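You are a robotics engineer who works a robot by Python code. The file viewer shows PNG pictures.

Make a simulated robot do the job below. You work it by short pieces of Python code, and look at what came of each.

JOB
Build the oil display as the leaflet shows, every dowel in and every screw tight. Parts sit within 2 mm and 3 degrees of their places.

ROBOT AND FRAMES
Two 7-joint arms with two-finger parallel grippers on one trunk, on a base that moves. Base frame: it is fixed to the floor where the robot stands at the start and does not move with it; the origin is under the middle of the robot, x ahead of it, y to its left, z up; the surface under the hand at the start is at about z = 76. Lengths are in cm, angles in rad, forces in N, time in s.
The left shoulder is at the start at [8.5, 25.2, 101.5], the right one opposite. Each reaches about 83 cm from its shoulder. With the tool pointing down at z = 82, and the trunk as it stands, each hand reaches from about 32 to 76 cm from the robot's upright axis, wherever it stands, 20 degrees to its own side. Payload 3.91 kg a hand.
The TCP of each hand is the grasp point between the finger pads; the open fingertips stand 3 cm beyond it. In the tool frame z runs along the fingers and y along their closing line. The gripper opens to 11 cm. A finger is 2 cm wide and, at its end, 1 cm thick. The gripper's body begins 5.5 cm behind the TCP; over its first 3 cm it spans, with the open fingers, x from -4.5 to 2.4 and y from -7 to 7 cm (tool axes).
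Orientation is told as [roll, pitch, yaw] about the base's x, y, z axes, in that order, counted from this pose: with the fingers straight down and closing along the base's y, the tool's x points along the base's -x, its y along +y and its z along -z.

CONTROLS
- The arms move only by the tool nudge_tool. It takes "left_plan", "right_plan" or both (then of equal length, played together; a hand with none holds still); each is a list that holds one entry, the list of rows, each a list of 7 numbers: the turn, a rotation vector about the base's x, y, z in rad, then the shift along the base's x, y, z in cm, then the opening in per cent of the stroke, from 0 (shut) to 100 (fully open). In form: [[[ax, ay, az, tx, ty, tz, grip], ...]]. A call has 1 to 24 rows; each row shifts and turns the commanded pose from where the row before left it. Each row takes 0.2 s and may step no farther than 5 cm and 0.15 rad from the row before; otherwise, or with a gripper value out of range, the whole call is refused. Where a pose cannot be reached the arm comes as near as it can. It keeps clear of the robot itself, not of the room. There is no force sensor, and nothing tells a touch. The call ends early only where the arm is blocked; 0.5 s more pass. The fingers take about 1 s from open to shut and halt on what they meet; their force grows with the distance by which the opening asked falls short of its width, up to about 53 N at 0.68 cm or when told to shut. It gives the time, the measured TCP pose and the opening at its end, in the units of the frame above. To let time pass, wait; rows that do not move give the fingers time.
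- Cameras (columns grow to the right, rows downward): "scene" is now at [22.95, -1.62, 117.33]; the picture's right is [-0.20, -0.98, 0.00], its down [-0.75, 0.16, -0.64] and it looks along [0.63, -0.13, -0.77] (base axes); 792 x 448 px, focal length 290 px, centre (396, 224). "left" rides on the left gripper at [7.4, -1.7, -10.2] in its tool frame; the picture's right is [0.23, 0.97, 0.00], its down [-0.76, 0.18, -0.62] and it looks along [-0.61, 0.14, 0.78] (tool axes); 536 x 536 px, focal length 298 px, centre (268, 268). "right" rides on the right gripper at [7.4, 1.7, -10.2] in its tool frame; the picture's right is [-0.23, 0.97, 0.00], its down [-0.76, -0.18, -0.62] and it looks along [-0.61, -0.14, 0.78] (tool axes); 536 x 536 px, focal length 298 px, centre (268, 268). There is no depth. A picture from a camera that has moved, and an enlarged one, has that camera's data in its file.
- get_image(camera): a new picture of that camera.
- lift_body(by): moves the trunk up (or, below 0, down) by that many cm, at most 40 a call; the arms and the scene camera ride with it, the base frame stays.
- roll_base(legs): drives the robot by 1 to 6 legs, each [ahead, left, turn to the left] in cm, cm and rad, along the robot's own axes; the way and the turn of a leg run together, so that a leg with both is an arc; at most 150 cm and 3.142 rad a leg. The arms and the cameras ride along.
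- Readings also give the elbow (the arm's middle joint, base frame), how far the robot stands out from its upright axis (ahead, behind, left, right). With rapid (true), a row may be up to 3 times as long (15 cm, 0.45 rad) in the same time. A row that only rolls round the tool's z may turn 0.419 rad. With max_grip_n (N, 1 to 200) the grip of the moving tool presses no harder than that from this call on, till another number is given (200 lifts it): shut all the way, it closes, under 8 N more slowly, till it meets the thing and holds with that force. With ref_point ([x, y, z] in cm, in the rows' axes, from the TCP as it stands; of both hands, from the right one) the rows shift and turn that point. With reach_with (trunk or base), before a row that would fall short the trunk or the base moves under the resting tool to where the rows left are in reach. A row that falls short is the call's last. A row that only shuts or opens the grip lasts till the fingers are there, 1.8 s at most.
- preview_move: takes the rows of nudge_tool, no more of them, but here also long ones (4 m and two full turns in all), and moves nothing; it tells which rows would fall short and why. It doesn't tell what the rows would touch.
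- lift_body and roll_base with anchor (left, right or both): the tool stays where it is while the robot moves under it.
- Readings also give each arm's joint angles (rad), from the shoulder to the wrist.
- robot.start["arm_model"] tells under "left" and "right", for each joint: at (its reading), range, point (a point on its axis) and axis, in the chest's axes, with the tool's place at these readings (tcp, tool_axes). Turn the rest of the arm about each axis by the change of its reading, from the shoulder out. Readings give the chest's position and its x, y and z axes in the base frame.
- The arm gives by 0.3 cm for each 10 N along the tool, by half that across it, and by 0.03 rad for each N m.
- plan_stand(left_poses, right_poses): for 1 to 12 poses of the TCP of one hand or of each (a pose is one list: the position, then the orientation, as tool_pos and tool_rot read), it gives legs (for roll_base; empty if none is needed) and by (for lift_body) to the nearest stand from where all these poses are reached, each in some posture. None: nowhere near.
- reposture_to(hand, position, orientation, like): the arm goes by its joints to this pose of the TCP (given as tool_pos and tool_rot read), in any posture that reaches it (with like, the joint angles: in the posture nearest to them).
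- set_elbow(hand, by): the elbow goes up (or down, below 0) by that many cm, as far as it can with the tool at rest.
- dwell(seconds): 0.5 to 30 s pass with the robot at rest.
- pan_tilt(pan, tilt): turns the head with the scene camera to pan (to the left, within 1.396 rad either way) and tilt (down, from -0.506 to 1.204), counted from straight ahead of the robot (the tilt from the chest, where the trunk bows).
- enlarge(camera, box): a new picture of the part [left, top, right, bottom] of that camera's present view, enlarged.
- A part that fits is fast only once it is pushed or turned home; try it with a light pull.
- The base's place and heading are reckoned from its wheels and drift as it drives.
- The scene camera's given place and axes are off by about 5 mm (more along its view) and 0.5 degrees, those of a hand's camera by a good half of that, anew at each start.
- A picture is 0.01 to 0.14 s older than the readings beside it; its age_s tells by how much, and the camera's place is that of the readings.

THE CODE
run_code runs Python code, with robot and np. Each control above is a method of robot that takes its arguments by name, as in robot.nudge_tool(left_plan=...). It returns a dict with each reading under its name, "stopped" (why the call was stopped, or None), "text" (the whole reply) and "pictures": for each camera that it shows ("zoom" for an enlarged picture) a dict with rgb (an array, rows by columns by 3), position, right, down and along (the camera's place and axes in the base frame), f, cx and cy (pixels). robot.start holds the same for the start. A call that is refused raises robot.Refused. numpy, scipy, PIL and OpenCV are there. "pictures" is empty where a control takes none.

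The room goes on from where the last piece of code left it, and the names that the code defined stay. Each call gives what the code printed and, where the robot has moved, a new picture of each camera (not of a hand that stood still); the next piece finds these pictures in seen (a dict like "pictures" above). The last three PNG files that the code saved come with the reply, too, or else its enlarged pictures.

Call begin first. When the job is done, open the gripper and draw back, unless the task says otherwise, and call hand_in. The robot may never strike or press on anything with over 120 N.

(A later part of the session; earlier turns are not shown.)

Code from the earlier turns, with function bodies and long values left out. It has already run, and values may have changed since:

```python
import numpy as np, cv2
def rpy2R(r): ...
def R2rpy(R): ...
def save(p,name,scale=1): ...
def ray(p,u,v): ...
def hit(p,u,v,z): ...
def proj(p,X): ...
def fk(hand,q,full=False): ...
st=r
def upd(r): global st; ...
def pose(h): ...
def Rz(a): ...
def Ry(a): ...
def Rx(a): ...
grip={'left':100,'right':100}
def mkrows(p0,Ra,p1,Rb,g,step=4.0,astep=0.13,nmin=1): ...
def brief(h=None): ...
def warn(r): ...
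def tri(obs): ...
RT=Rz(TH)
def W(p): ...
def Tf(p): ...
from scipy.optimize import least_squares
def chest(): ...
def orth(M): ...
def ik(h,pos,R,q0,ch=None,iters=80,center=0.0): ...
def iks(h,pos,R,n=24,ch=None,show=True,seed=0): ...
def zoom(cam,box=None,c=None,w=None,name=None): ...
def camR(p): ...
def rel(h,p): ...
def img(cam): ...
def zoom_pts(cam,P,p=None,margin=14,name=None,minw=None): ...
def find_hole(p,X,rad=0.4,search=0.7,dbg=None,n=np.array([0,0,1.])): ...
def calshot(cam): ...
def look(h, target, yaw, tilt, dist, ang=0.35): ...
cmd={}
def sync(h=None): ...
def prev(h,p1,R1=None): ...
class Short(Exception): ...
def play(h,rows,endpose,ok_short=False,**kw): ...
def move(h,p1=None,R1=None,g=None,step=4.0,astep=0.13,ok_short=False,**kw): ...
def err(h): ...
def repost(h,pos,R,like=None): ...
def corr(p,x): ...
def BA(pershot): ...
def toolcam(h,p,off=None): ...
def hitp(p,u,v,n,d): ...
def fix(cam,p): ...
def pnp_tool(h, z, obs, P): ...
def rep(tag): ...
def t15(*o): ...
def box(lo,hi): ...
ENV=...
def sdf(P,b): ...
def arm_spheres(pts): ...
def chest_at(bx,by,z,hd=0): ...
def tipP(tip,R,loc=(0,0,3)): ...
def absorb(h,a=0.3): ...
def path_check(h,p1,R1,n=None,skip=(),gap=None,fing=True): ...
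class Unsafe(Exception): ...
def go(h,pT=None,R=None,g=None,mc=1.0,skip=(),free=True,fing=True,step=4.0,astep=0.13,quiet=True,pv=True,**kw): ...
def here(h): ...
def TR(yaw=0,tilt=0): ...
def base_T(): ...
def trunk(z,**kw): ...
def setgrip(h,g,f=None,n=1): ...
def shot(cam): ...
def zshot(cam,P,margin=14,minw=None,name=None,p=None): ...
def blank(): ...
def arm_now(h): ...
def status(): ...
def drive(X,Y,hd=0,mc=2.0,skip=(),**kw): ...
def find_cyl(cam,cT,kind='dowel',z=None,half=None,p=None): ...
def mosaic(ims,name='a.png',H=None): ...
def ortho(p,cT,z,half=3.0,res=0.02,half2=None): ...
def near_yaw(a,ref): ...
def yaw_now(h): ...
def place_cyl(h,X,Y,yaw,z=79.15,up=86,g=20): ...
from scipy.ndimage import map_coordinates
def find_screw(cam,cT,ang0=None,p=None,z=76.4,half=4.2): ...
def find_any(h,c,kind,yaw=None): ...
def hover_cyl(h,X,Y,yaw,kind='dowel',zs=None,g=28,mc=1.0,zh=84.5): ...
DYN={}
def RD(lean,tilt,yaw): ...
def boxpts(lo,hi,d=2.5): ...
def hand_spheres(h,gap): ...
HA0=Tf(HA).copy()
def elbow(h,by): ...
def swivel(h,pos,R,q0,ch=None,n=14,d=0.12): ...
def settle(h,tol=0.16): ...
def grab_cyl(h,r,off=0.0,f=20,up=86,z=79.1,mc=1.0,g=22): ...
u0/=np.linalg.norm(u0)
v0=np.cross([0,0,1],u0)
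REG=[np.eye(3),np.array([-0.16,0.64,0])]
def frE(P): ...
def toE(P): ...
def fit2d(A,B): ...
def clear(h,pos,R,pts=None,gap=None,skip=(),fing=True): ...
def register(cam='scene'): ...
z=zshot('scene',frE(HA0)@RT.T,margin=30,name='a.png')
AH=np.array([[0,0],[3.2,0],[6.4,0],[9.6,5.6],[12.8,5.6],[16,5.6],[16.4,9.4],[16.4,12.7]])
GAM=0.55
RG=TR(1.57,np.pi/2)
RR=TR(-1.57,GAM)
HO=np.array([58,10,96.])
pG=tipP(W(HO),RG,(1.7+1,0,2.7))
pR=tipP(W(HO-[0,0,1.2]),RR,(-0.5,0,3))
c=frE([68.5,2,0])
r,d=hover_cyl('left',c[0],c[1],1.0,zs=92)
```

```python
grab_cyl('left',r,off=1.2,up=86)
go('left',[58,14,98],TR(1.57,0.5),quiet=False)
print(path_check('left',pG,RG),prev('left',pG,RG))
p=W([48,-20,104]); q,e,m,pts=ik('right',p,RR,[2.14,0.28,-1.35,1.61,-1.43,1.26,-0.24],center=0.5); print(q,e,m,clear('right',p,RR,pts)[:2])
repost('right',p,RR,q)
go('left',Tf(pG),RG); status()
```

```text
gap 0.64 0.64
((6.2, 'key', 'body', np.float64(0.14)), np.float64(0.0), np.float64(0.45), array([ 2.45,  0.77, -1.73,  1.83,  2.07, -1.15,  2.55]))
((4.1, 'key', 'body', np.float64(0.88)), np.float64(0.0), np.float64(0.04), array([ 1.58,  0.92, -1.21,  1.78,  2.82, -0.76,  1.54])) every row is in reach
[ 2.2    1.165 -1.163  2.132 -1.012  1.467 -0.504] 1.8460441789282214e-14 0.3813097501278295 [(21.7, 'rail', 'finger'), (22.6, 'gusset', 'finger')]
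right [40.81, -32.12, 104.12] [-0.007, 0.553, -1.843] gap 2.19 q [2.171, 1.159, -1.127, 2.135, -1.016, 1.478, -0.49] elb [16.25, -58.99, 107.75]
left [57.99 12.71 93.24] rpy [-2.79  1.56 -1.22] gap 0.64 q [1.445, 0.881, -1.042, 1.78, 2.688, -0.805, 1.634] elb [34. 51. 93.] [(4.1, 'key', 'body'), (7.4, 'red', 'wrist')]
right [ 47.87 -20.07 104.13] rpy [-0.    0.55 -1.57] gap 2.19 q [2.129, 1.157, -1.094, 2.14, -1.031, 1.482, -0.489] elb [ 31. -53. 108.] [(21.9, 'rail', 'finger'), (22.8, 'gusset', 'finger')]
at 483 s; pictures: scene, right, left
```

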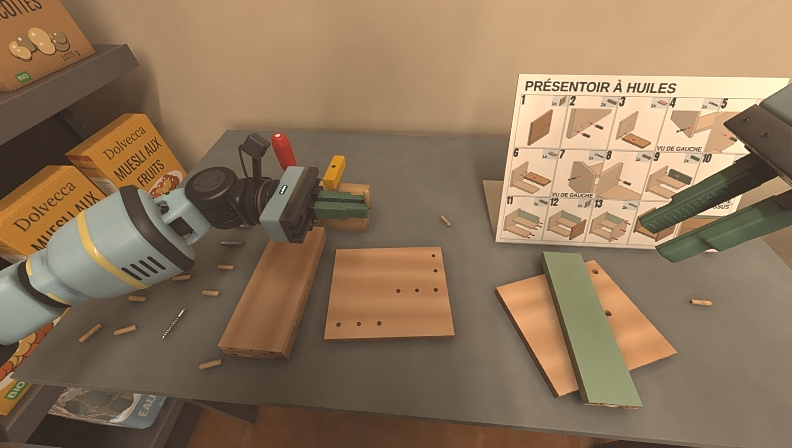

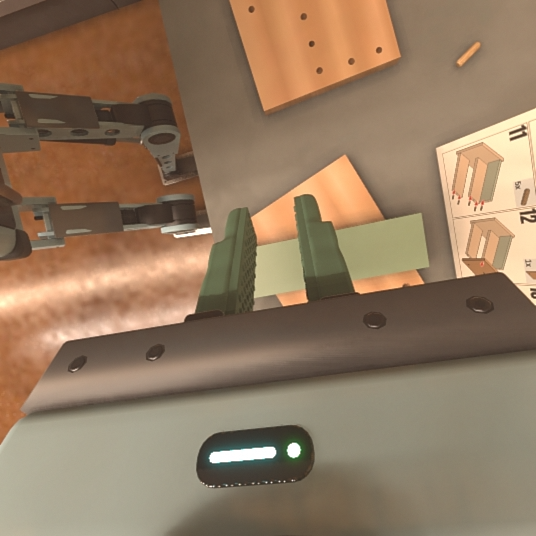

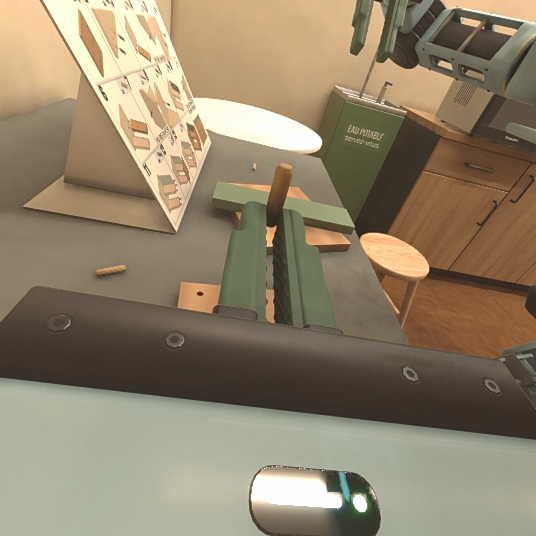

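```python
def draw_cyl(d,p,a,b,r=0.4,col=(0,255,0)):
    a=np.array(a,float);b=np.array(b,float); ax=(b-a)/np.linalg.norm(b-a); e1=np.cross(ax,a-p['position']); e1/=np.linalg.norm(e1); e2=np.cross(ax,e1)
    P=lambda X:tuple(int(round((x-.5)*8)) for x in proj(p,X))
    for s in(-1,1): cv2.line(d,P(a+s*r*e1),P(b+s*r*e1),col,1,cv2.LINE_AA,3)
    for c in(a,b):
        pts=np.array([P(c+r*(np.cos(t)*e1+np.sin(t)*e2)) for t in np.linspace(0,6.283,24)]); cv2.polylines(d,[pts],True,col,1,cv2.LINE_AA,3)
def views(P,cams=('scene','left','right'),draw=None,name='a.png',size=2.2,H=400):
    ims=[];Z={}
    for c in cams:
        p=shot(c); uv=proj(p,P); Hh,Ww=p['rgb'].shape[:2]
        if not(0<uv[0]<Ww and 0<uv[1]<Hh): continue
        s=size*p['f']/((P-p['position'])@p['along'])
        z=fix(c,zoom(c,c=uv,w=max(2*s*Ww/Hh,20))); Z[c]=z; d=z['rgb'].copy()
        if draw: draw(d,z)
        if c=='scene':
            u=int(np.clip(proj(z,P)[0],224,792-224)); d=d[:,u-224:u+224]
        ims.append(d)
    mosaic(ims,name,H); return Z
go('right',Tf(pR)+[0,0,5],RR,g=20); go('right',Tf(pR)+[0,0,2.2]); print(err('left'),err('right'))
Z=views(W(HO)-[0,0,0.3],draw=lambda d,z:draw_cyl(d,z,W(HO),W(HO)-[0,0,3]))
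```

```text
(array([-0.  ,  0.07, -0.08]), array([-0.003, -0.001, -0.   ])) (array([-0.01,  0.1 , -0.21]), array([ 0.001, -0.004,  0.001]))
at 486 s; pictures: scene, right, left, a.png
```

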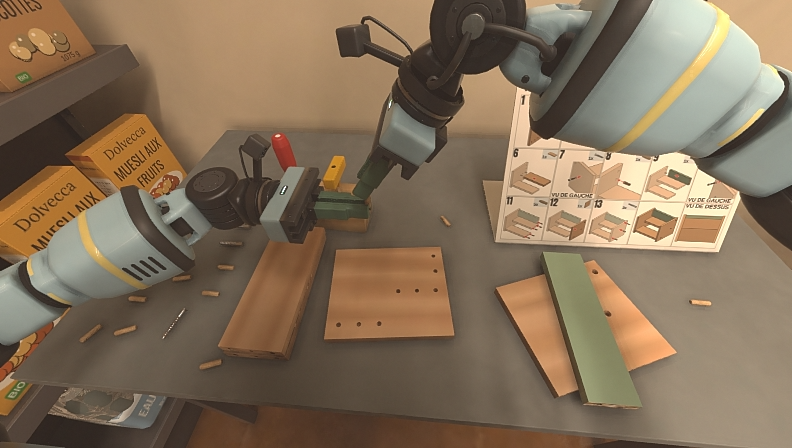

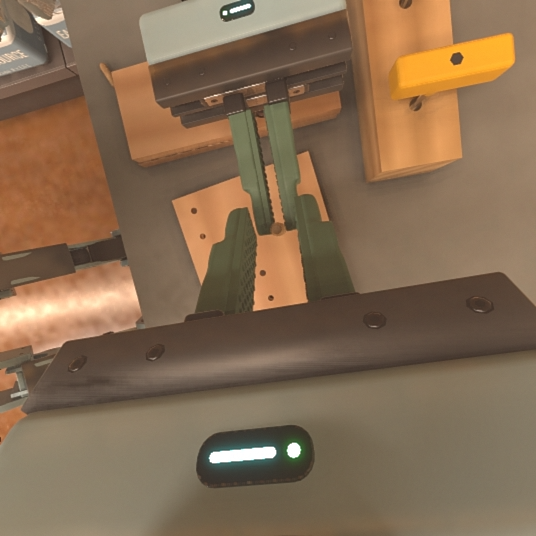

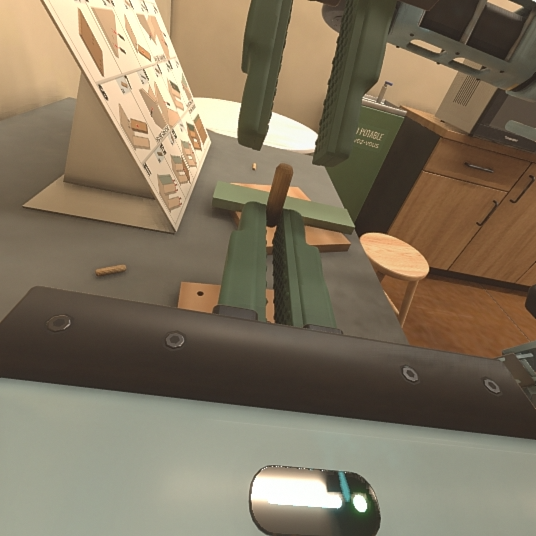

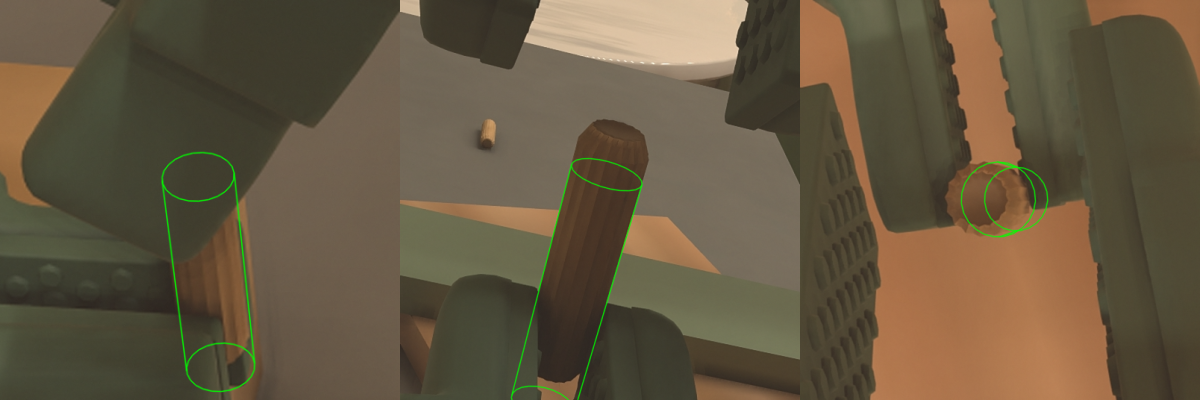

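```python
def mp(Z,c,u,v,H=400):
    # pixel within a mosaic panel -> (picture,u,v)
    z=Z[c]; k=z['rgb'].shape[0]/H; return (z,u*k+(Z.get('u0',0) if c=='scene' else 0),v*k)
X,e=tri([mp(Z,'left',219,129),mp(Z,'right',185,198)]); print(Tf(X),e)
top=hit(*mp(Z,'right',185,198),X[2]); print('top by right',Tf(top))
tc=toolcam('left',Z['left']); print('in left tool',hitp(tc,*mp(Z,'left',219,129)[1:],[0,0,1],2.72))
tc=toolcam('right',Z['right']); tp,tR=cmd['right']; dirz=tR.T@[0,0,1]; loc=hitp(tc,*mp(Z,'right',185,198)[1:],dirz,X[2]-tp[2]); top=tp+tR@loc; print('top via right cmd',Tf(top))
pR=tipP(top-[0,0,1.3],RR,(-0.5,0,3)); go('right',Tf(pR),step=0.8); print(err('right'))
print(setgrip('right',0,f=25)); setgrip('left',22); print(st['right_finger_gap'],st['left_finger_gap'])
go('left',here('left')+[0,4,-1]); 
Z=views(top-[0,0,1.5],draw=lambda d,z:draw_cyl(d,z,top,top-[0,0,3]),size=2.5)
```

```text
[57.957 10.03  96.521] [[6.4, 1.2], [6.7, -0.5]]
top by right [57.906 10.036 96.521]
in left tool [3.097 0.006 2.72 ]
top via right cmd [58.016  9.853 96.521]
(array([-0.04, -0.03, -0.07]), array([ 0.001, -0.003,  0.001]))
0.62
0.64 2.42
at 490 s; pictures: scene, right, left, a.png
```

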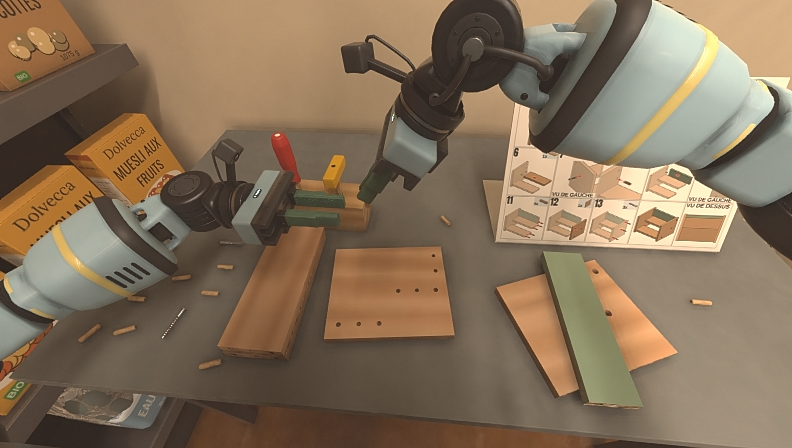

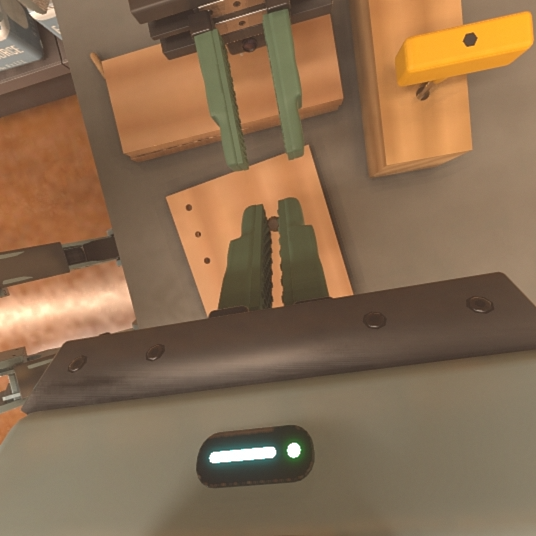

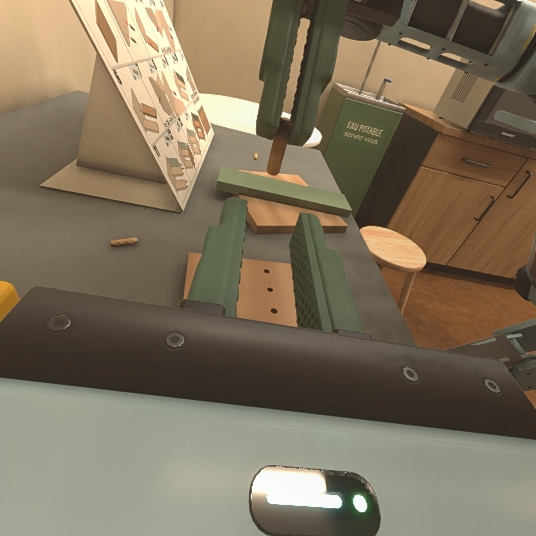

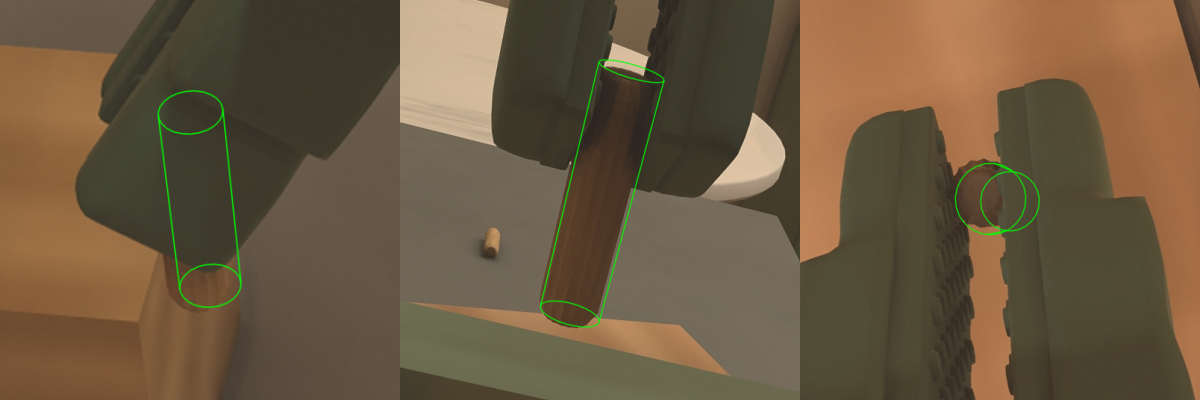

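```python
def set_panel(Pobs,I,z=77.62):
    global PA
    A=np.c_[AH,np.zeros(8)]; th,R,t,e=fit2d(A[I],np.array(Pobs)); t[2]=z; PA=(R,t); print('panel',round(th,4),t.round(2),round(e,3))
set_panel(frE(HA0),list(range(8)))
def pan(u,v,w=0): return W(PA[0]@np.array([u,v,w],float)+PA[1])
def holesW(): return np.array([pan(*a) for a in AH])
def true_tool(h,P=None,skipI=(),dbg=None):
    P=holesW() if P is None else P
    p=shot(h); uv=proj(p,P); ok=(uv[:,0]>6)&(uv[:,0]<530)&(uv[:,1]>6)&(uv[:,1]<310); ok[list(skipI)]=False
    z=zoom_pts(h,P[ok],p=p); zf=fix(h,z); obs={}; d=z['rgb'].copy()
    for i in np.where(ok)[0]:
        f=find_hole(zf,P[i],search=0.55,dbg=d)
        if f is not None and 0.7<f[2]<1.15: obs[i]=f[0]
    if dbg is not None: dbg.append(d)
    if len(obs)<2: print('only',len(obs),'holes'); return None
    I=list(obs); U=np.array([obs[i] for i in I]); sc=np.mean((P[I]-zf['position'])@zf['along'])/zf['f']
    f=lambda x:np.r_[(proj(corr(zf,x),P[I])-U).ravel()*sc/0.01,x[3:]/0.0015,x[:3]/0.15]
    s=least_squares(f,np.zeros(6)); pc=corr(zf,s.x); tc=toolcam(h,z)
    R=camR(pc)@camR(tc).T
    return pc['position']-R@tc['position'],R,len(I),float(np.abs(s.fun[:2*len(I)]).max()*0.01)
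def servo(h,loc,target,P=None,skipI=(),tol=0.06,n=5,dbg=None):
    for k in range(n):
        t=true_tool(h,P,skipI,dbg); e=target-(t[0]+t[1]@loc); print(' servo',Tf(e).round(3),t[2],round(t[3],3))
        if np.linalg.norm(e[:2])<tol and abs(e[2])<0.12: return True
        if k<n-1: move(h,cmd[h][0]+e*(1 if np.linalg.norm(e)>0.2 else 0.8))
    return False
tc=toolcam('right',Z['right']); tp,tR=cmd['right']; up=tR.T@[0,0,1]
ltop=hitp(tc,*mp(Z,'right',183,195)[1:],up,top[2]-tp[2]); print('top in tool',ltop); ltop[1]=0; lbot=ltop-3*up; print(lbot)
go('left',[52,30,100],quiet=False)
tg=pan(*AH[0]); go('right',Tf(tipP(tg+[0,0,6],RR,lbot)),quiet=False); go('right',Tf(tipP(tg+[0,0,0.5],RR,lbot)))
dbg=[]; servo('right',lbot,tg+[0,0,0.5],skipI=[0],dbg=dbg); save(dbg[-1],'b.png')
Z=views(tg+[0,0,0.8],cams=('scene','right'),size=2); status()
```

```text
panel -1.4485 [46.97 14.29 77.62] 0.025
top in tool [0.231 0.061 1.889]
[-1.338 -0.007  4.446]
((4.1, 'rack', 'elbow', np.float64(1.0)), np.float64(0.16), np.float64(0.0), array([ 1.07,  1.28, -0.51,  1.85,  2.86, -1.16,  1.67]))
((7.4, 'A', 'finger', np.float64(1.0)), np.float64(0.0), np.float64(0.58), array([ 2.02,  0.22, -1.52,  1.93, -1.75,  1.09,  0.16]))
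only 0 holes
Traceback (most recent call last):
  File "code91", line 32, in <module>
    dbg=[]; servo('right',lbot,tg+[0,0,0.5],skipI=[0],dbg=dbg); save(dbg[-1],'b.png')
            ~~~~~^^^^^^^^^^^^^^^^^^^^^^^^^^^^^^^^^^^^^^^^^^^^^
  File "code91", line 24, in servo
    t=true_tool(h,P,skipI,dbg); e=target-(t[0]+t[1]@loc); print(' servo',Tf(e).round(3),t[2],round(t[3],3))
                                          ~^^^
TypeError: 'NoneType' object is not subscriptable
at 493 s; pictures: scene, right, left, 886_zoom.png
```

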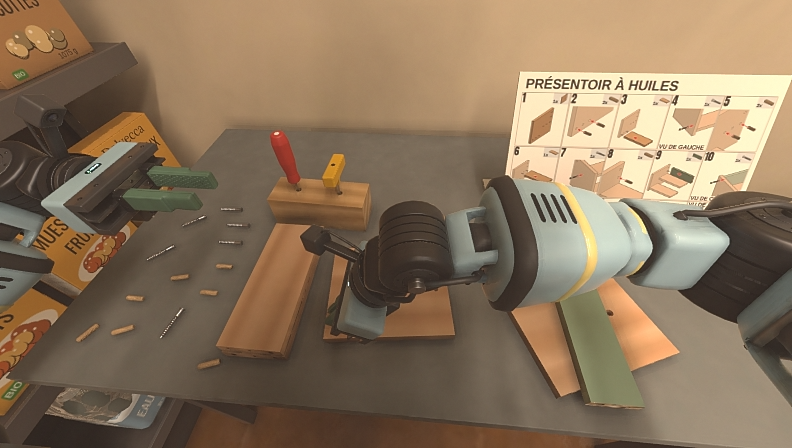

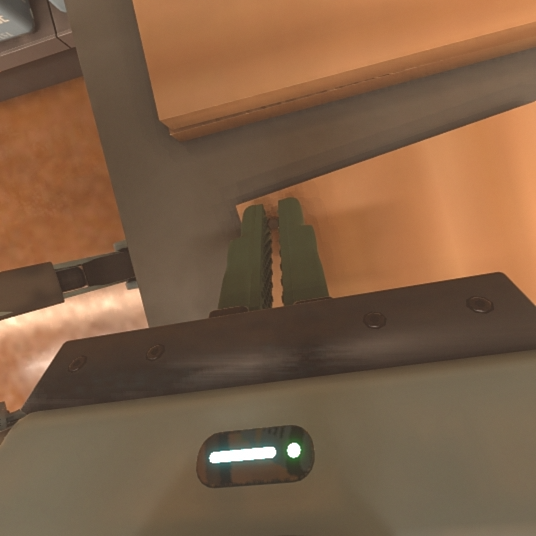

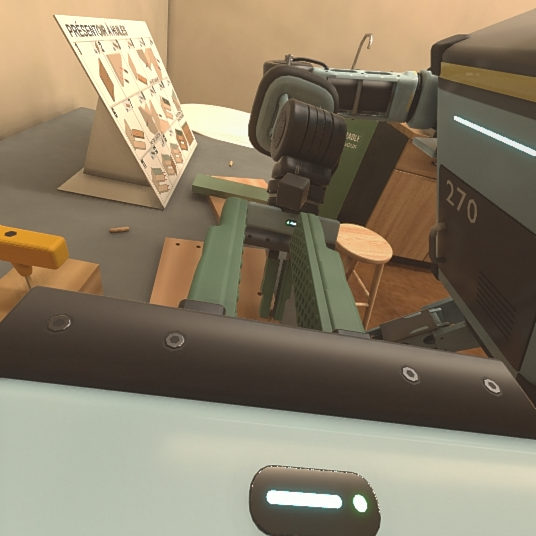

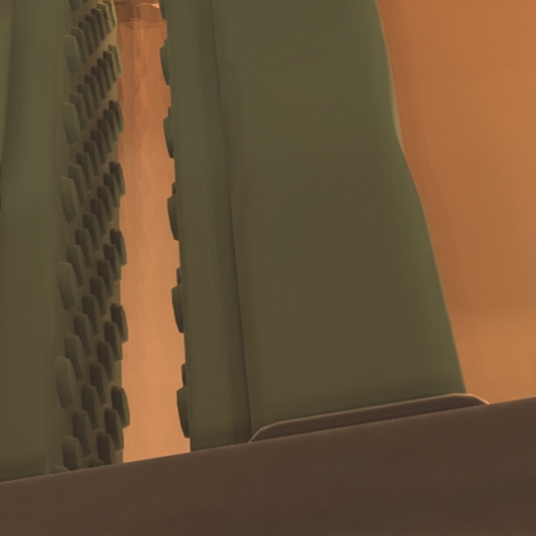

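```python
def edge_pts(p,segs,search=0.3,ds=0.4,vmax=None,thr=1.2,nogreen=True):
    f=cv2.GaussianBlur(p['rgb'].astype(np.float32),(0,0),1.0); H,Wd=f.shape[:2]; out=[]
    for si,(a,b) in enumerate(segs):
        a=np.array(a,float);b=np.array(b,float); n=max(2,int(np.linalg.norm(b-a)/ds))
        for t in(np.arange(n)+.5)/n:
            X=a+(b-a)*t; dep=(X-p['position'])@p['along']
            if dep<3: continue
            uv=proj(p,X); tv=proj(p,X+(b-a)*1e-3)-uv; tv/=np.linalg.norm(tv); nv=np.array([-tv[1],tv[0]])
            s=max(3,search*p['f']/dep); k=np.arange(-s,s+.01,.5); pts=uv+k[:,None]*nv
            if pts.min()<3 or pts[:,0].max()>Wd-3 or pts[:,1].max()>H-3: continue
            if vmax is not None and vmax(uv): continue
            prof=np.mean([np.stack([map_coordinates(f[...,c],[pts[:,1]+o*tv[1]-.5,pts[:,0]+o*tv[0]-.5],order=1) for c in range(3)],-1) for o in(-2,0,2)],0)
            if nogreen and (prof[:,1]>prof[:,0]*0.97).any(): continue
            g=np.linalg.norm(prof[2:]-prof[:-2],axis=1); kk=k[1:-1]; j=np.argmax(g*(1-0.3*(kk/s)**2))
            if g[j]<thr or g[j]<3*np.median(g) or j in(0,len(g)-1): continue
            w=np.maximum(g[max(j-4,0):j+5]-0.5*g[j],0); k0=(w*kk[max(j-4,0):j+5]).sum()/w.sum()
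            out.append((si,X,uv+k0*nv,nv,dep/p['f']))
    return out
def body_mask(h,p):
    # True where the gripper's body hides the hand camera's view
    def m(uv):
        u=(uv[0]-p['cx'])/p['f']*297.9+268; v=(uv[1]-p['cy'])/p['f']*297.9+268
        return v>(275+(u-35)*0.145 if h=='left' else 275+(500-u)*0.145)
    return m
def draw_e(p,E,segs=()):
    d=p['rgb'].copy()
    for a,b in segs:
        P=np.array([a+(np.array(b)-a)*t for t in np.linspace(0,1,30)]); P=P[(P-p['position'])@p['along']>2]
        if len(P)>1: cv2.polylines(d,[((proj(p,P)-.5)*8).astype(np.int32)],False,(0,120,255),1,cv2.LINE_AA,3)
    for e in E: cv2.circle(d,(int(e[2][0]),int(e[2][1])),1,(0,255,0),-1)
    return d
def rect(u0,u1,v0,v1,w=0,F=None):
    F=F or pan; c=[F(u0,v0,w),F(u1,v0,w),F(u1,v1,w),F(u0,v1,w)]; return [(c[i],c[(i+1)%4]) for i in range(4)]
E=edge_pts(z,rect(-2,18,-2.6,14.4),search=0.45); 
for si in range(4):
    Q=np.array([(Tf(hit(z,*e[2],77.62))-PA[1])@PA[0] for e in E if e[0]==si]); print(si,len(Q),np.median(Q[:,1-si%2]).round(3),np.std(Q[:,1-si%2]).round(3))
save(draw_e(z,E),'a.png')
```

```text
0 50 -2.219 0.002
1 42 18.018 0.014
2 50 14.842 0.003
3 41 -2.043 0.002
at 493 s; pictures: a.png
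```

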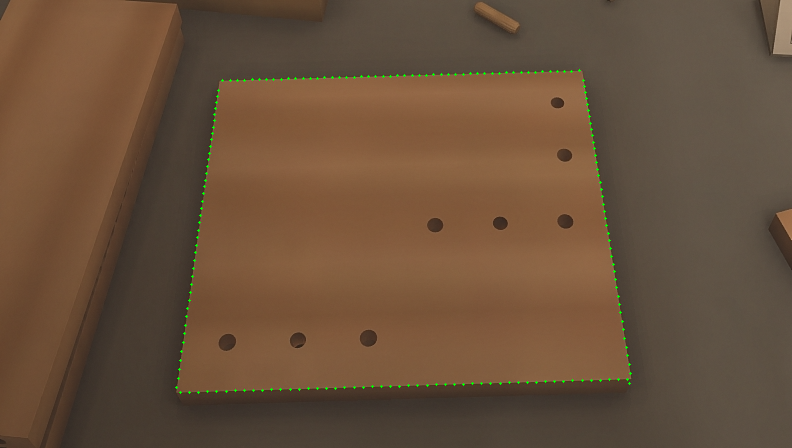

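```python
def segsA(): return rect(-2,18,-2.2,14.8)
def true_tool(h,segs=None,P=None,dbg=None,box=(110,60,430,380),search=0.3):
    segs=segsA() if segs is None else segs; P=holesW() if P is None else P
    z=zoom(h,list(box)); pc=zf=fix(h,z); x=np.zeros(6)
    for sr in(search+0.1,0.15):
        E=edge_pts(pc,segs,search=sr,vmax=body_mask(h,z),ds=0.3); Hs=[]
        for X in P:
            f=find_hole(pc,X,search=0.5)
            if f is not None and 0.72<f[2]<1.15 and np.linalg.norm(f[0]-proj(pc,X))*((X-pc['position'])@pc['along'])/pc['f']<sr: Hs.append((X,f[0]))
        if len(E)+len(Hs)*4<8: print('too few'); break
        EX=np.array([e[1] for e in E]).reshape(-1,3);EU=np.array([e[2] for e in E]).reshape(-1,2);EN=np.array([e[3] for e in E]).reshape(-1,2);ES=np.array([e[4] for e in E])
        def f(x):
            q=corr(zf,x); r=[((proj(q,EX)-EU)*EN).sum(1)*ES/0.03]
            for X,uv in Hs: r.append((proj(q,X)-uv)*((X-q['position'])@q['along'])/q['f']/0.015)
            return np.concatenate(r+[x[3:]/0.0015,x[:3]/0.12])
        s=least_squares(f,x,loss='soft_l1'); x=s.x; pc=corr(zf,x)
    d=draw_e(pc,E)
    for X,uv in Hs: cv2.drawMarker(d,tuple(int(k) for k in uv),(0,255,0),cv2.MARKER_CROSS,8)
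    if dbg is not None: dbg.append(d)
    tc=toolcam(h,z); R=camR(pc)@camR(tc).T
    return pc['position']-R@tc['position'],R,(np.bincount([e[0] for e in E],minlength=len(segs)).tolist(),len(Hs)),float(np.sqrt(np.mean(s.fun[:len(E)]**2))*0.03) if len(E) else 0
def servo(h,loc,target,tol=0.06,n=5,dbg=None,ztol=0.2,**kw):
    for k in range(n):
        t=true_tool(h,dbg=dbg,**kw); e=target-(t[0]+t[1]@loc); print(' servo',Tf(e).round(3),t[2],round(t[3],3))
        if np.linalg.norm(e)>1.0: raise Unsafe('servo error too large')
        if np.linalg.norm(e[:2])<tol and abs(e[2])<ztol: return True
        if abs(e[2])<ztol: e[2]=0
        if k<n-1: move(h,cmd[h][0]+e*(1 if np.linalg.norm(e)>0.2 else 0.8))
    return False
dbg=[]; servo('right',lbot,tg+[0,0,0.5],dbg=dbg); mosaic([dbg[-1]]); print(err('right'))
```

```text
servo [ 0.099 -0.031 -0.097] ([6, 0, 0, 34], 0) 0.033
 servo [-0.016 -0.033 -0.139] ([4, 0, 0, 35], 0) 0.024
(array([-0.09,  0.08,  0.07]), array([-0.002, -0.   ,  0.001]))
at 494 s; pictures: scene, a.png
```

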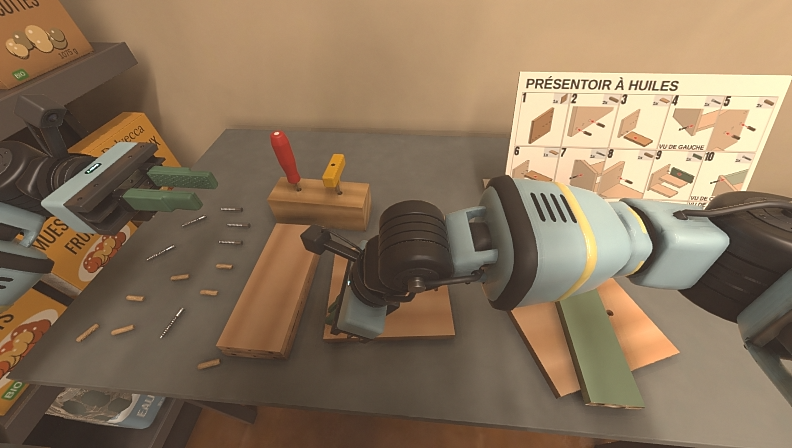

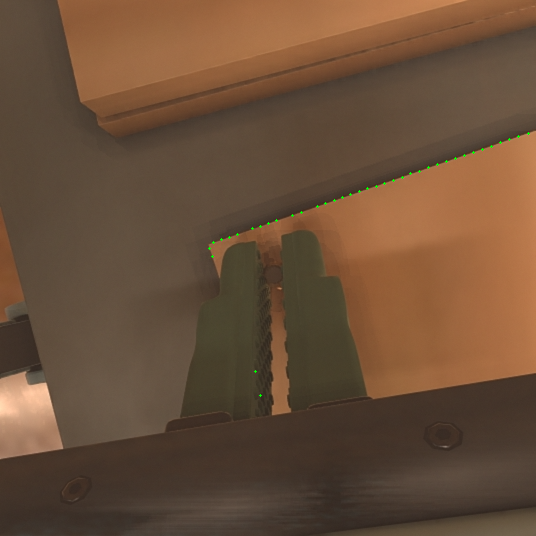

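```python
def observe(h,target,yaw,tilt,dist,ang=0.25,**kw):
    p,R=look(h,target,yaw,tilt,dist,ang); go(h,Tf(p),R,**kw)
p,R=look('left',tg,1.57,1.15,27,0.3); print(Tf(p),path_check('left',p,R))
go('left',Tf(p),R,g=60)
Z=views(tg+[0,0,0.8],cams=('left',),size=2,H=536)
```

```text
[45.281 28.287 84.519] ((3.2, 'stack', 'finger', np.float64(1.0)), np.float64(0.0), np.float64(0.44), array([ 0.48,  1.22, -0.13,  2.07,  2.26, -1.1 ,  1.78]))
at 495 s; pictures: scene, left, a.png
```

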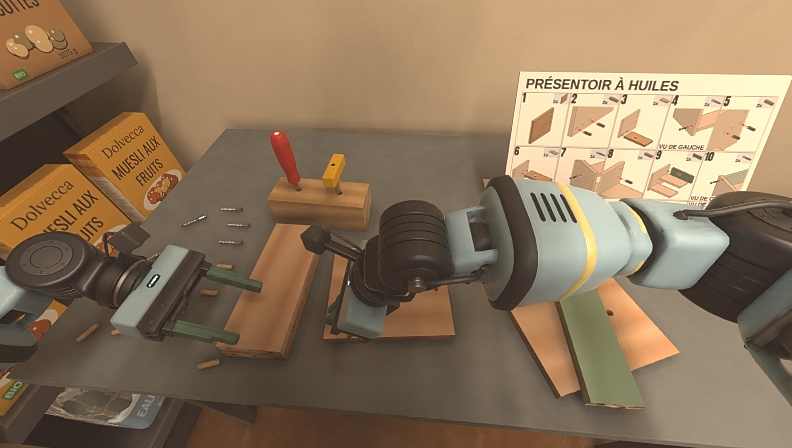

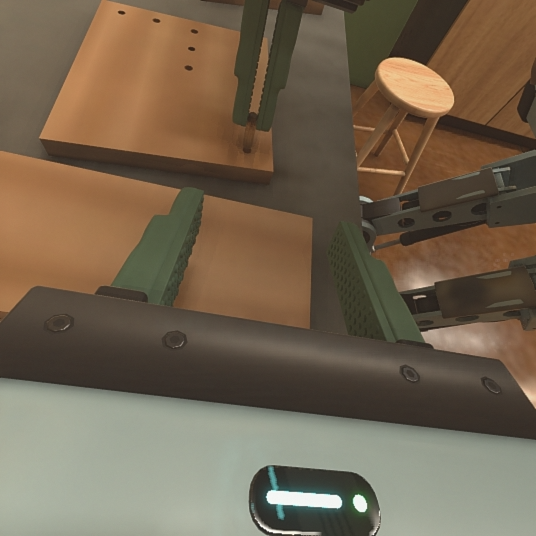

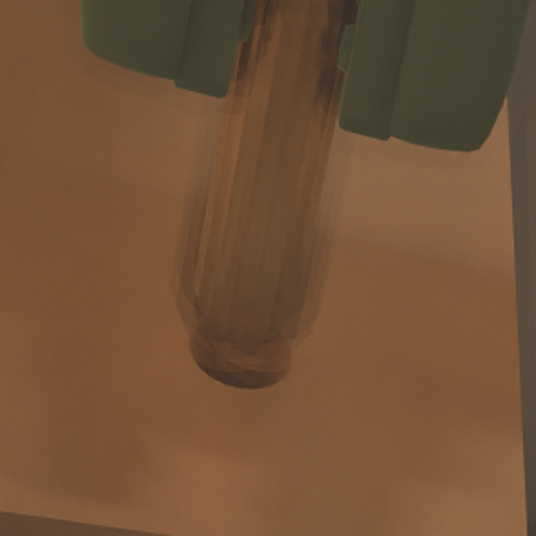

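```python
ims=[]
for dz in(0.7,0.4,0.4):
    move('right',cmd['right'][0]-[0,0,dz],step=0.25); print(dz,err('right'),st['right_finger_gap'])
    ims.append(zshot('left',tg+[0,0,1.2],minw=55)['rgb'])
mosaic(ims,H=400)
```

```text
0.7 (array([0.09, 0.07, 0.03]), array([0.   , 0.002, 0.002])) 0.64
0.4 (array([0.06, 0.09, 0.29]), array([ 0.003, -0.   ,  0.002])) 0.64
0.4 (array([-0.05,  0.07,  0.51]), array([ 0.006, -0.001,  0.001])) 0.64
at 498 s; pictures: scene, right, a.png
```

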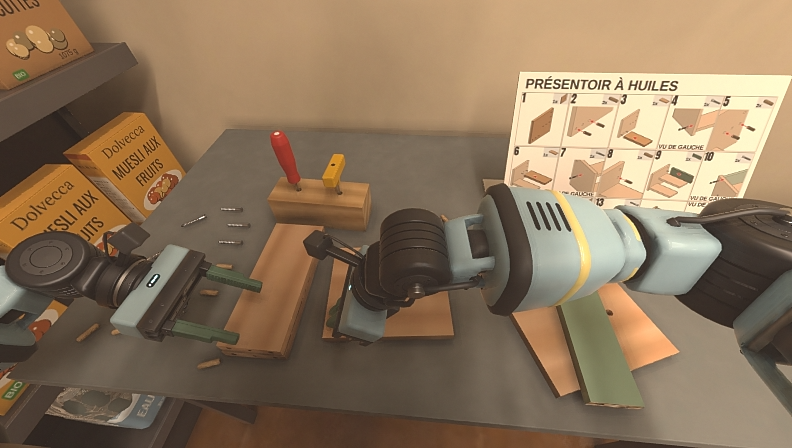

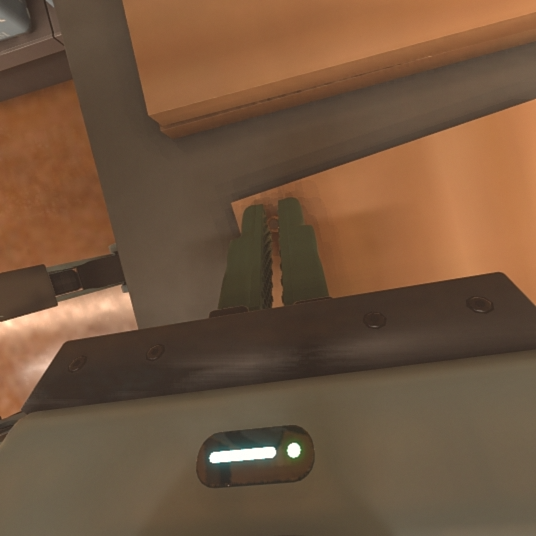

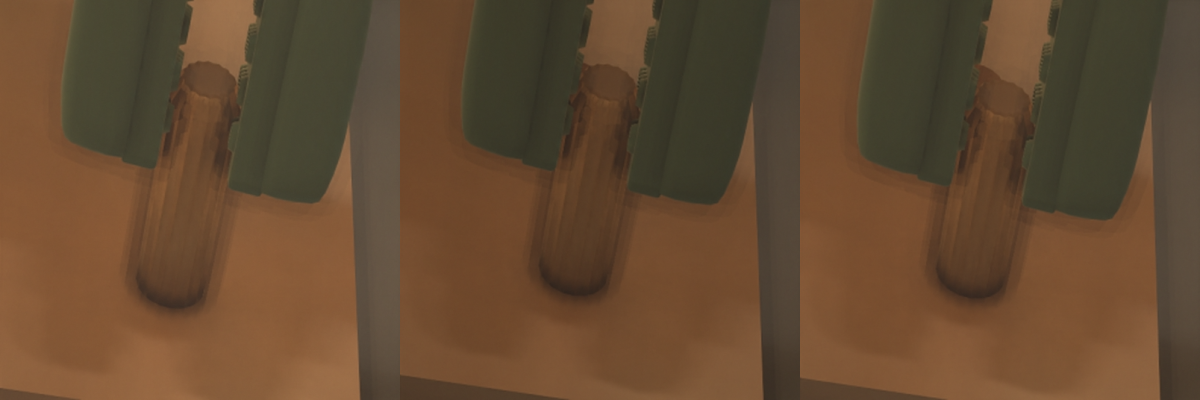

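```python
def depth_now(h,loc,tgt):
    t=true_tool(h); return Tf(t[0]+t[1]@loc-tgt).round(2), Tf(pose(h)[0]+pose(h)[1]@loc-tgt).round(2)
print(setgrip('right',0,f=45)); ims=[]
for dz in(0.4,0.4,0.3):
    move('right',cmd['right'][0]-[0,0,dz],step=0.25); print(dz,err('right'),st['right_finger_gap'],depth_now('right',lbot,tg))
    ims.append(zshot('left',tg+[0,0,1.2],minw=55)['rgb'])
mosaic(ims,H=400)
```

```text
0.64
0.4 (array([0.02, 0.28, 0.73]), array([ 0.007, -0.003,  0.002])) 0.64 (array([ 0.01,  0.25, -0.59]), array([ 0.12,  0.25, -0.66]))
0.4 (array([0.05, 0.22, 1.08]), array([ 0.009, -0.004,  0.002])) 0.64 (array([ 0.04,  0.25, -0.67]), array([ 0.15,  0.19, -0.71]))
0.3 (array([-0.01,  0.15,  1.25]), array([ 0.013, -0.006,  0.003])) 0.64 (array([ 0.02,  0.27, -0.83]), array([ 0.11,  0.14, -0.83]))
at 500 s; pictures: scene, right, a.png
```

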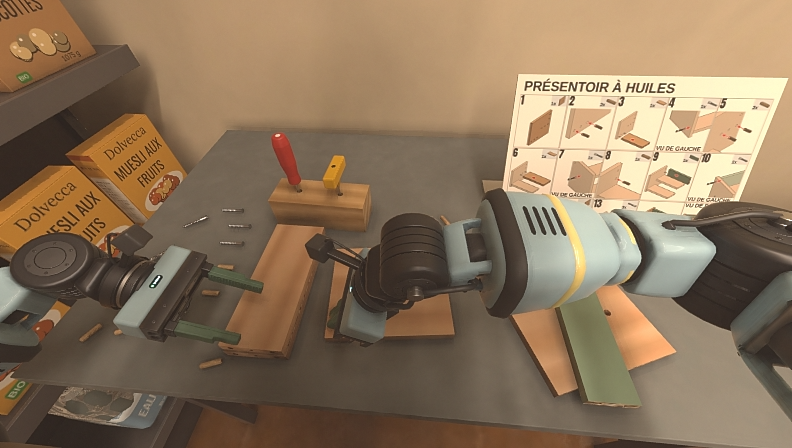

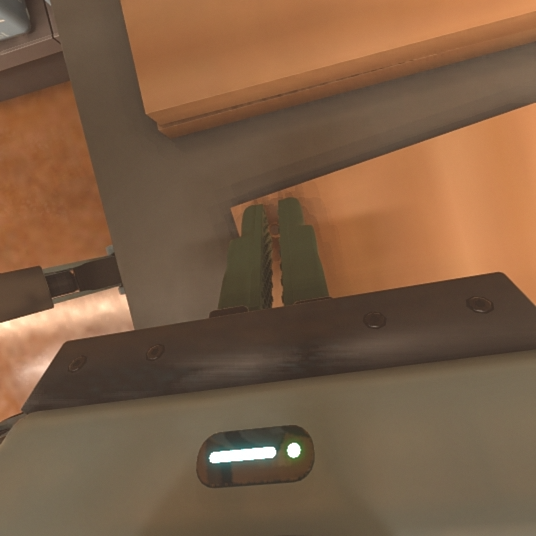

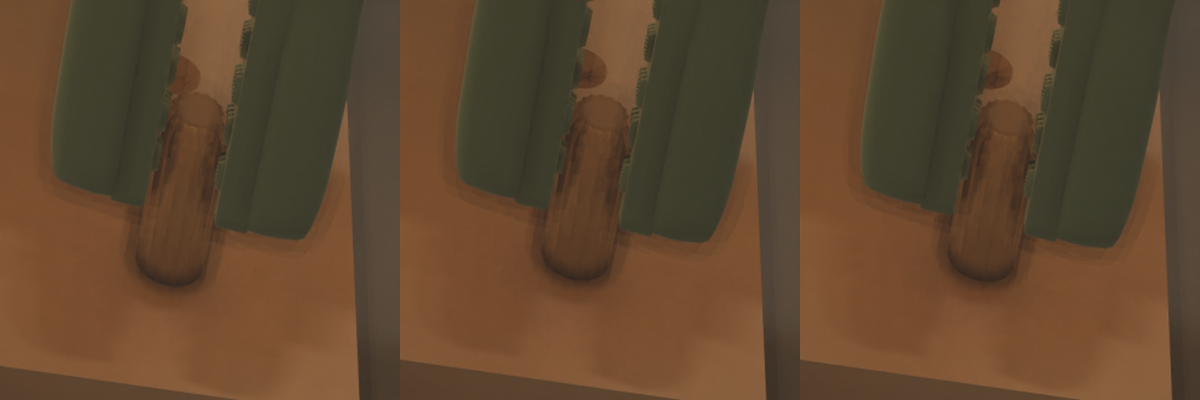

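```python
move('right',cmd['right'][0]+[0,0,1.15],step=0.4); print(err('right')); setgrip('right',20)
go('right',here('right')+[0,-2,4]); go('right',here('right')+[3,-10,6])
upd(robot.pan_tilt(pan=0.2,tilt=0.85))
def dr(d,z): draw_cyl(d,z,tg,tg+[0,0,2.0])
Z=views(tg+[0,0,1],cams=('scene','left'),draw=dr,size=2,H=448); register()
```

```text
(array([-0.  ,  0.17,  0.09]), array([ 0.003, -0.002,  0.002]))
reg 4 0.0151 [-0.11  0.56  0.  ] 0.003
at 505 s; pictures: scene, right, a.png
```

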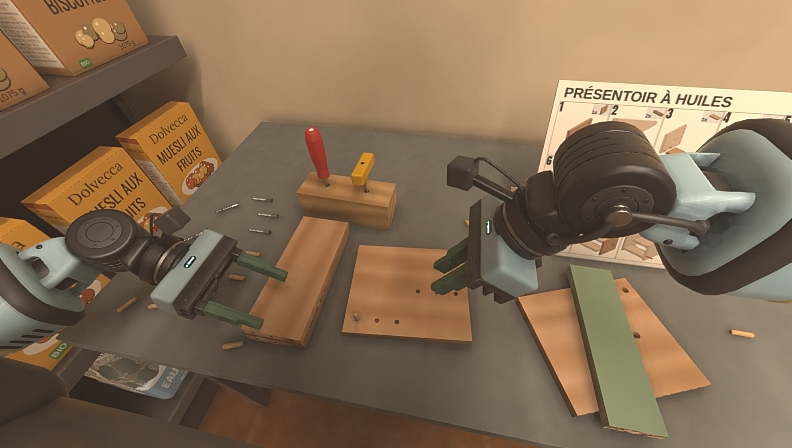

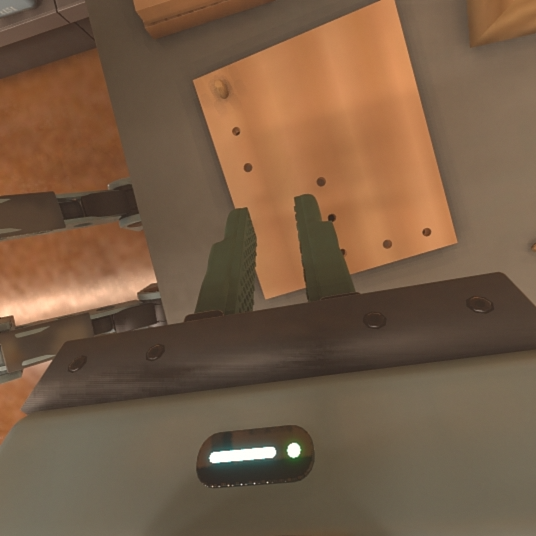

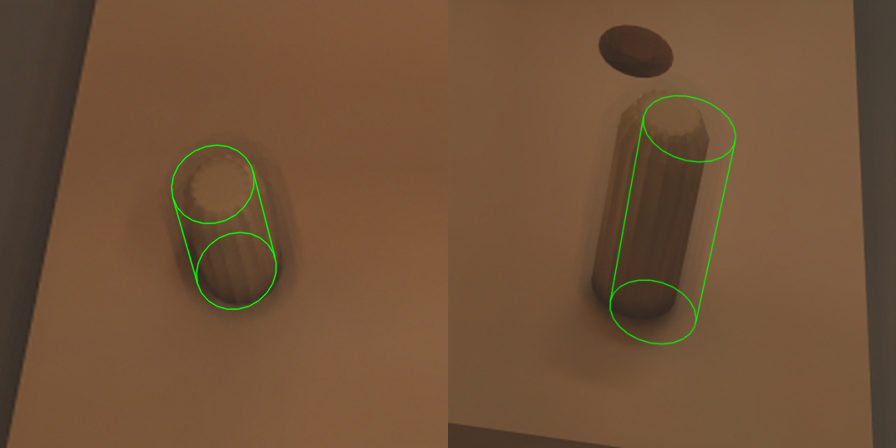

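```python
def refine(cam,segs=None,P=None,ctr=None,margin=10,p=None):
    segs=segsA() if segs is None else segs; P=holesW() if P is None else P
    z=zshot(cam,np.array([s[0] for s in segs]) if ctr is None else ctr,margin=margin,p=p); pc=z; x=np.zeros(6)
    for sr in(0.45,0.15):
        E=edge_pts(pc,segs,search=sr,vmax=None if cam=='scene' else body_mask(cam,z),ds=0.4); Hs=[]
        for X in P:
            f=find_hole(pc,X,search=0.6)
            if f is not None and 0.72<f[2]<1.15: Hs.append((X,f[0]))
        EX=np.array([e[1] for e in E]).reshape(-1,3);EU=np.array([e[2] for e in E]).reshape(-1,2);EN=np.array([e[3] for e in E]).reshape(-1,2);ES=np.array([e[4] for e in E])
        def f(x):
            q=corr(z,x); r=[((proj(q,EX)-EU)*EN).sum(1)*ES/0.04]
            for X,uv in Hs: r.append((proj(q,X)-uv)*((X-q['position'])@q['along'])/q['f']/0.01)
            return np.concatenate(r+[x[3:]/0.0015,x[:3]/0.15])
        x=least_squares(f,x,loss='soft_l1').x; pc=corr(z,x)
    return x
def ruler(cam,base,hs=(1.6,1.8,2.0,2.2),x=None,size=1.6,r=0.26,**kw):
    if x is None: x=refine(cam,**kw)
    p=corr(shot(cam),x); c=base+[0,0,np.mean(hs)/2]; s=size*p['f']/((c-p['position'])@p['along']); Hh,Ww=p['rgb'].shape[:2]
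    z=corr(fix(cam,zoom(cam,c=proj(p,c),w=max(2*s*Ww/Hh,16))),x)
    g=z['rgb'].astype(np.float32); m=np.median(g); d=np.clip((g-m)*2.0+110,0,255).astype(np.uint8)
    P=lambda X:tuple(int(round((k-.5)*8)) for k in proj(z,X))
    e1=np.cross([0,0,1],base-z['position']); e1/=np.linalg.norm(e1)
    for h_ in (0,)+tuple(hs):
        X=base+[0,0,h_]; cv2.circle(d,P(X),10,(0,255,0),-1,cv2.LINE_AA,3)
        for s_ in(-1,1): cv2.line(d,P(X+s_*e1*0.45),P(X+s_*e1*0.7),(0,255,0),1,cv2.LINE_AA,3)
        cv2.putText(d,'%.1f'%h_,tuple(int(k) for k in proj(z,X-e1*0.8)),0,0.45,(255,255,255))
    if cam=='scene':
        u=int(np.clip(proj(z,c)[0],224,792-224)); d=d[:,u-224:u+224]
    return d
im0=ruler('left',tg)
RP=TR(0.0)
def press(h,topW,F,R=None,loc=(0,0.35,3),stepF=15,verbose=True,skip=()):
    R=cmd[h][1] if R is None else R
    go(h,Tf(tipP(topW+[0,0,0.6],R,loc)),R,skip=skip,step=2); settle(h); z0=cmd[h][0][2]; log=[]
    move(h,cmd[h][0]-[0,0,0.6],step=0.4)
    for k in range(14):
        e=err(h)[0]; f=e[2]/0.03; log.append((int(f),round(pose(h)[0][2]-z0+0.6,2)))
        if f>=F-3: break
        move(h,cmd[h][0]-[0,0,min(stepF,F-f)*0.03+0.03],step=0.25)
    if verbose: print('press (N, dz)',log,err(h))
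    move(h,np.r_[cmd[h][0][:2],z0+1],step=0.8); return log
go('right',Tf(tg)+[0,-4,12],TR(-0.6),g=0,max_grip_n=50,quiet=False)
press('right',tg+[0,0,1.9],60); go('right',here('right')+[3,-12,6])
mosaic([im0,ruler('left',tg)],H=536)
```

```text
((9.0, 'A', 'finger', np.float64(1.0)), np.float64(0.0), np.float64(0.41), array([ 2.23,  0.01, -1.6 ,  1.73, -1.47,  1.53, -0.82]))
press (N, dz) [(4, np.float64(0.14)), (20, np.float64(0.14)), (36, np.float64(0.12)), (48, np.float64(0.0)), (61, np.float64(0.0))] (array([0.19, 0.  , 1.83]), array([ 0.014, -0.004, -0.001]))
at 514 s; pictures: scene, right, a.png
```

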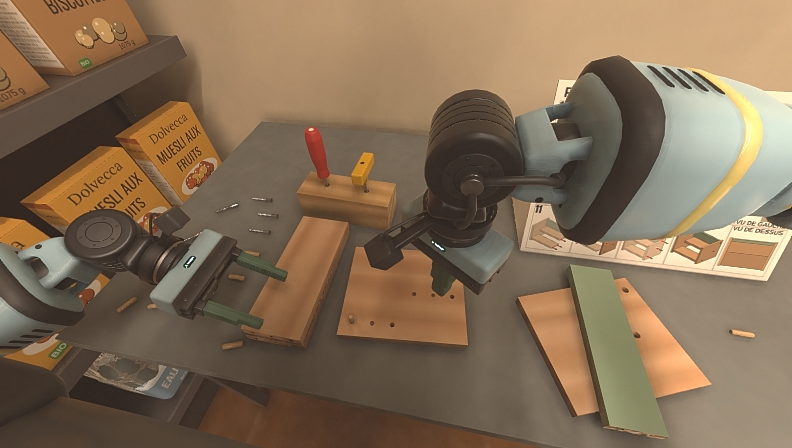

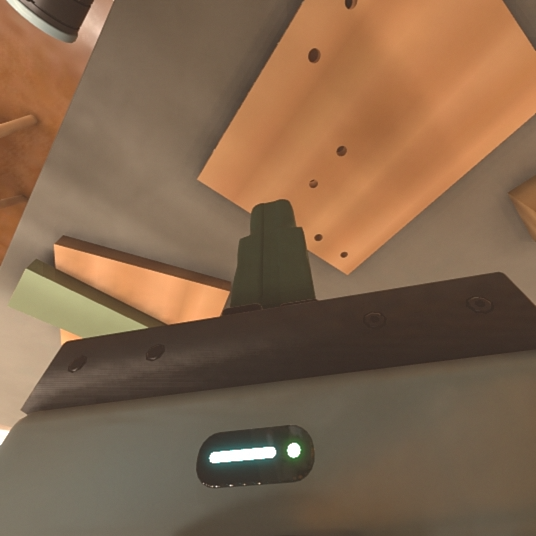

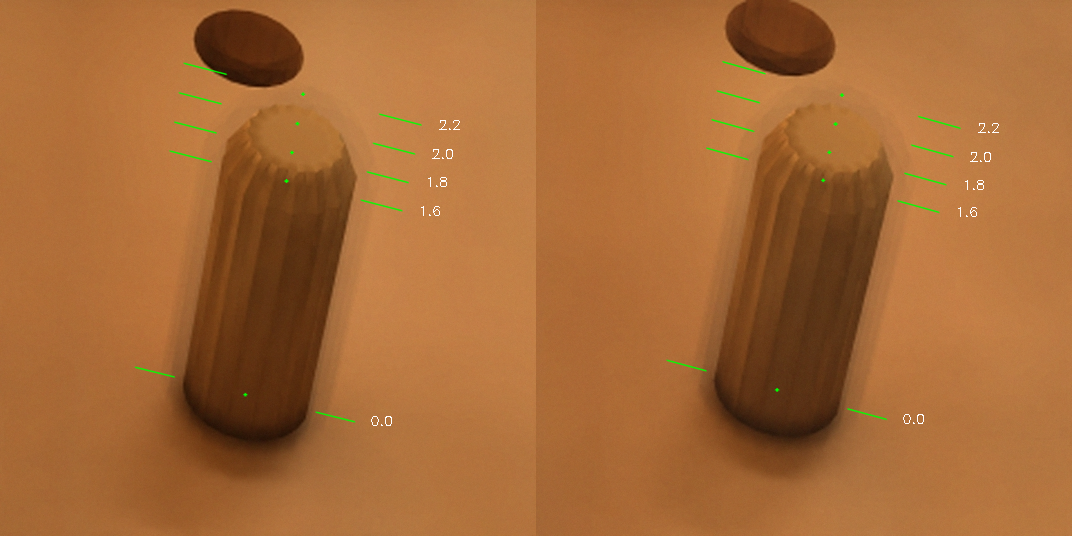

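```python
ZA=77.72
def locate_panel(cam='scene',I=range(8),search=1.3,z=None):
    P=holesW(); zz=zshot(cam,P,margin=25); J=[];Q=[]
    for i in I:
        f=find_hole(zz,P[i],search=search)
        if f is not None and 0.7<f[2]<1.2: J.append(i); Q.append(Tf(hit(zz,*f[0],ZA)))
    print('holes',J); assert len(J)>=2
    set_panel(Q,J,ZA); DYN['A']=(Tf(pan(8,6.3,-0.8)),PA[0],np.array([10,8.5,0.8])); return zz
ENV.pop('A',None)
go('right',[50,-16,102],RR,g=20)
locate_panel(I=range(1,8))
go('left',[52,24,98],TR(1.57,0.5),g=28,quiet=False); go('left',[62,6,96],TR(0.6),quiet=False)
c=frE([72,-3.9,0]); r,d=hover_cyl('left',c[0],c[1],0.6,zs=92); status()
def held_top(h,z_tool=2.65):
    p=zoom(h,[228,130,328,230] if h=='left' else [208,130,308,230]); tc=toolcam(h,p); d=p['rgb'].copy()
    for x_ in(2.0,2.5,3.0,3.5):
        u,v=proj(tc,[x_,0,z_tool]); cv2.circle(d,(int(u),int(v)),2,(0,255,0),-1); cv2.putText(d,'%.1f'%x_,(int(u)+70,int(v)+15),0,0.6,(255,255,255))
    return d
grab_cyl('left',r,off=1.1,up=86,z=79.15); mosaic([d,held_top('left')],H=400)
```

```text
holes [1, 2, 3, 4, 5, 6, 7]
panel -1.4566 [46.41 14.83 77.72] 0.007
((4.2, 'rack', 'elbow', np.float64(0.17)), np.float64(0.0), np.float64(0.28), array([ 1.6 ,  0.92, -0.63,  2.06,  1.79, -1.73,  2.64]))
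((9.5, 'key', 'finger', np.float64(0.5)), np.float64(0.0), np.float64(0.03), array([ 2.  ,  0.2 , -1.12,  1.44,  1.38, -1.97,  1.77]))
Traceback (most recent call last):
  File "code99", line 14, in <module>
    c=frE([72,-3.9,0]); r,d=hover_cyl('left',c[0],c[1],0.6,zs=92); status()
                            ~~~~~~~~~^^^^^^^^^^^^^^^^^^^^^^^^^^^^
  File "code45", line 32, in hover_cyl
    go(h,[X,Y,zs],TR(yaw),g=g,mc=mc); go(h,[X,Y,zh],mc=mc)
    ~~^^^^^^^^^^^^^^^^^^^^^^^^^^^^^^
  File "code36", line 23, in go
    if 'every' not in t: raise Unsafe(t)
                         ^^^^^^^^^^^^^^^
Unsafe: left hand would fall short: row 1 (row 1: the arm would meet the robot's body; short by 1.3 cm and 0.0 rad; no clear posture reaches the last pose from here; it does with the base 10.0 cm ahead and 0.0 to the left; it does with the tool turned by [-0.122, -0.227, 0.0] rad about the base axes; with reach_with the robot looks for a place from which the rows are in reach)
at 522 s; pictures: scene, right, left, 959_zoom.png
```

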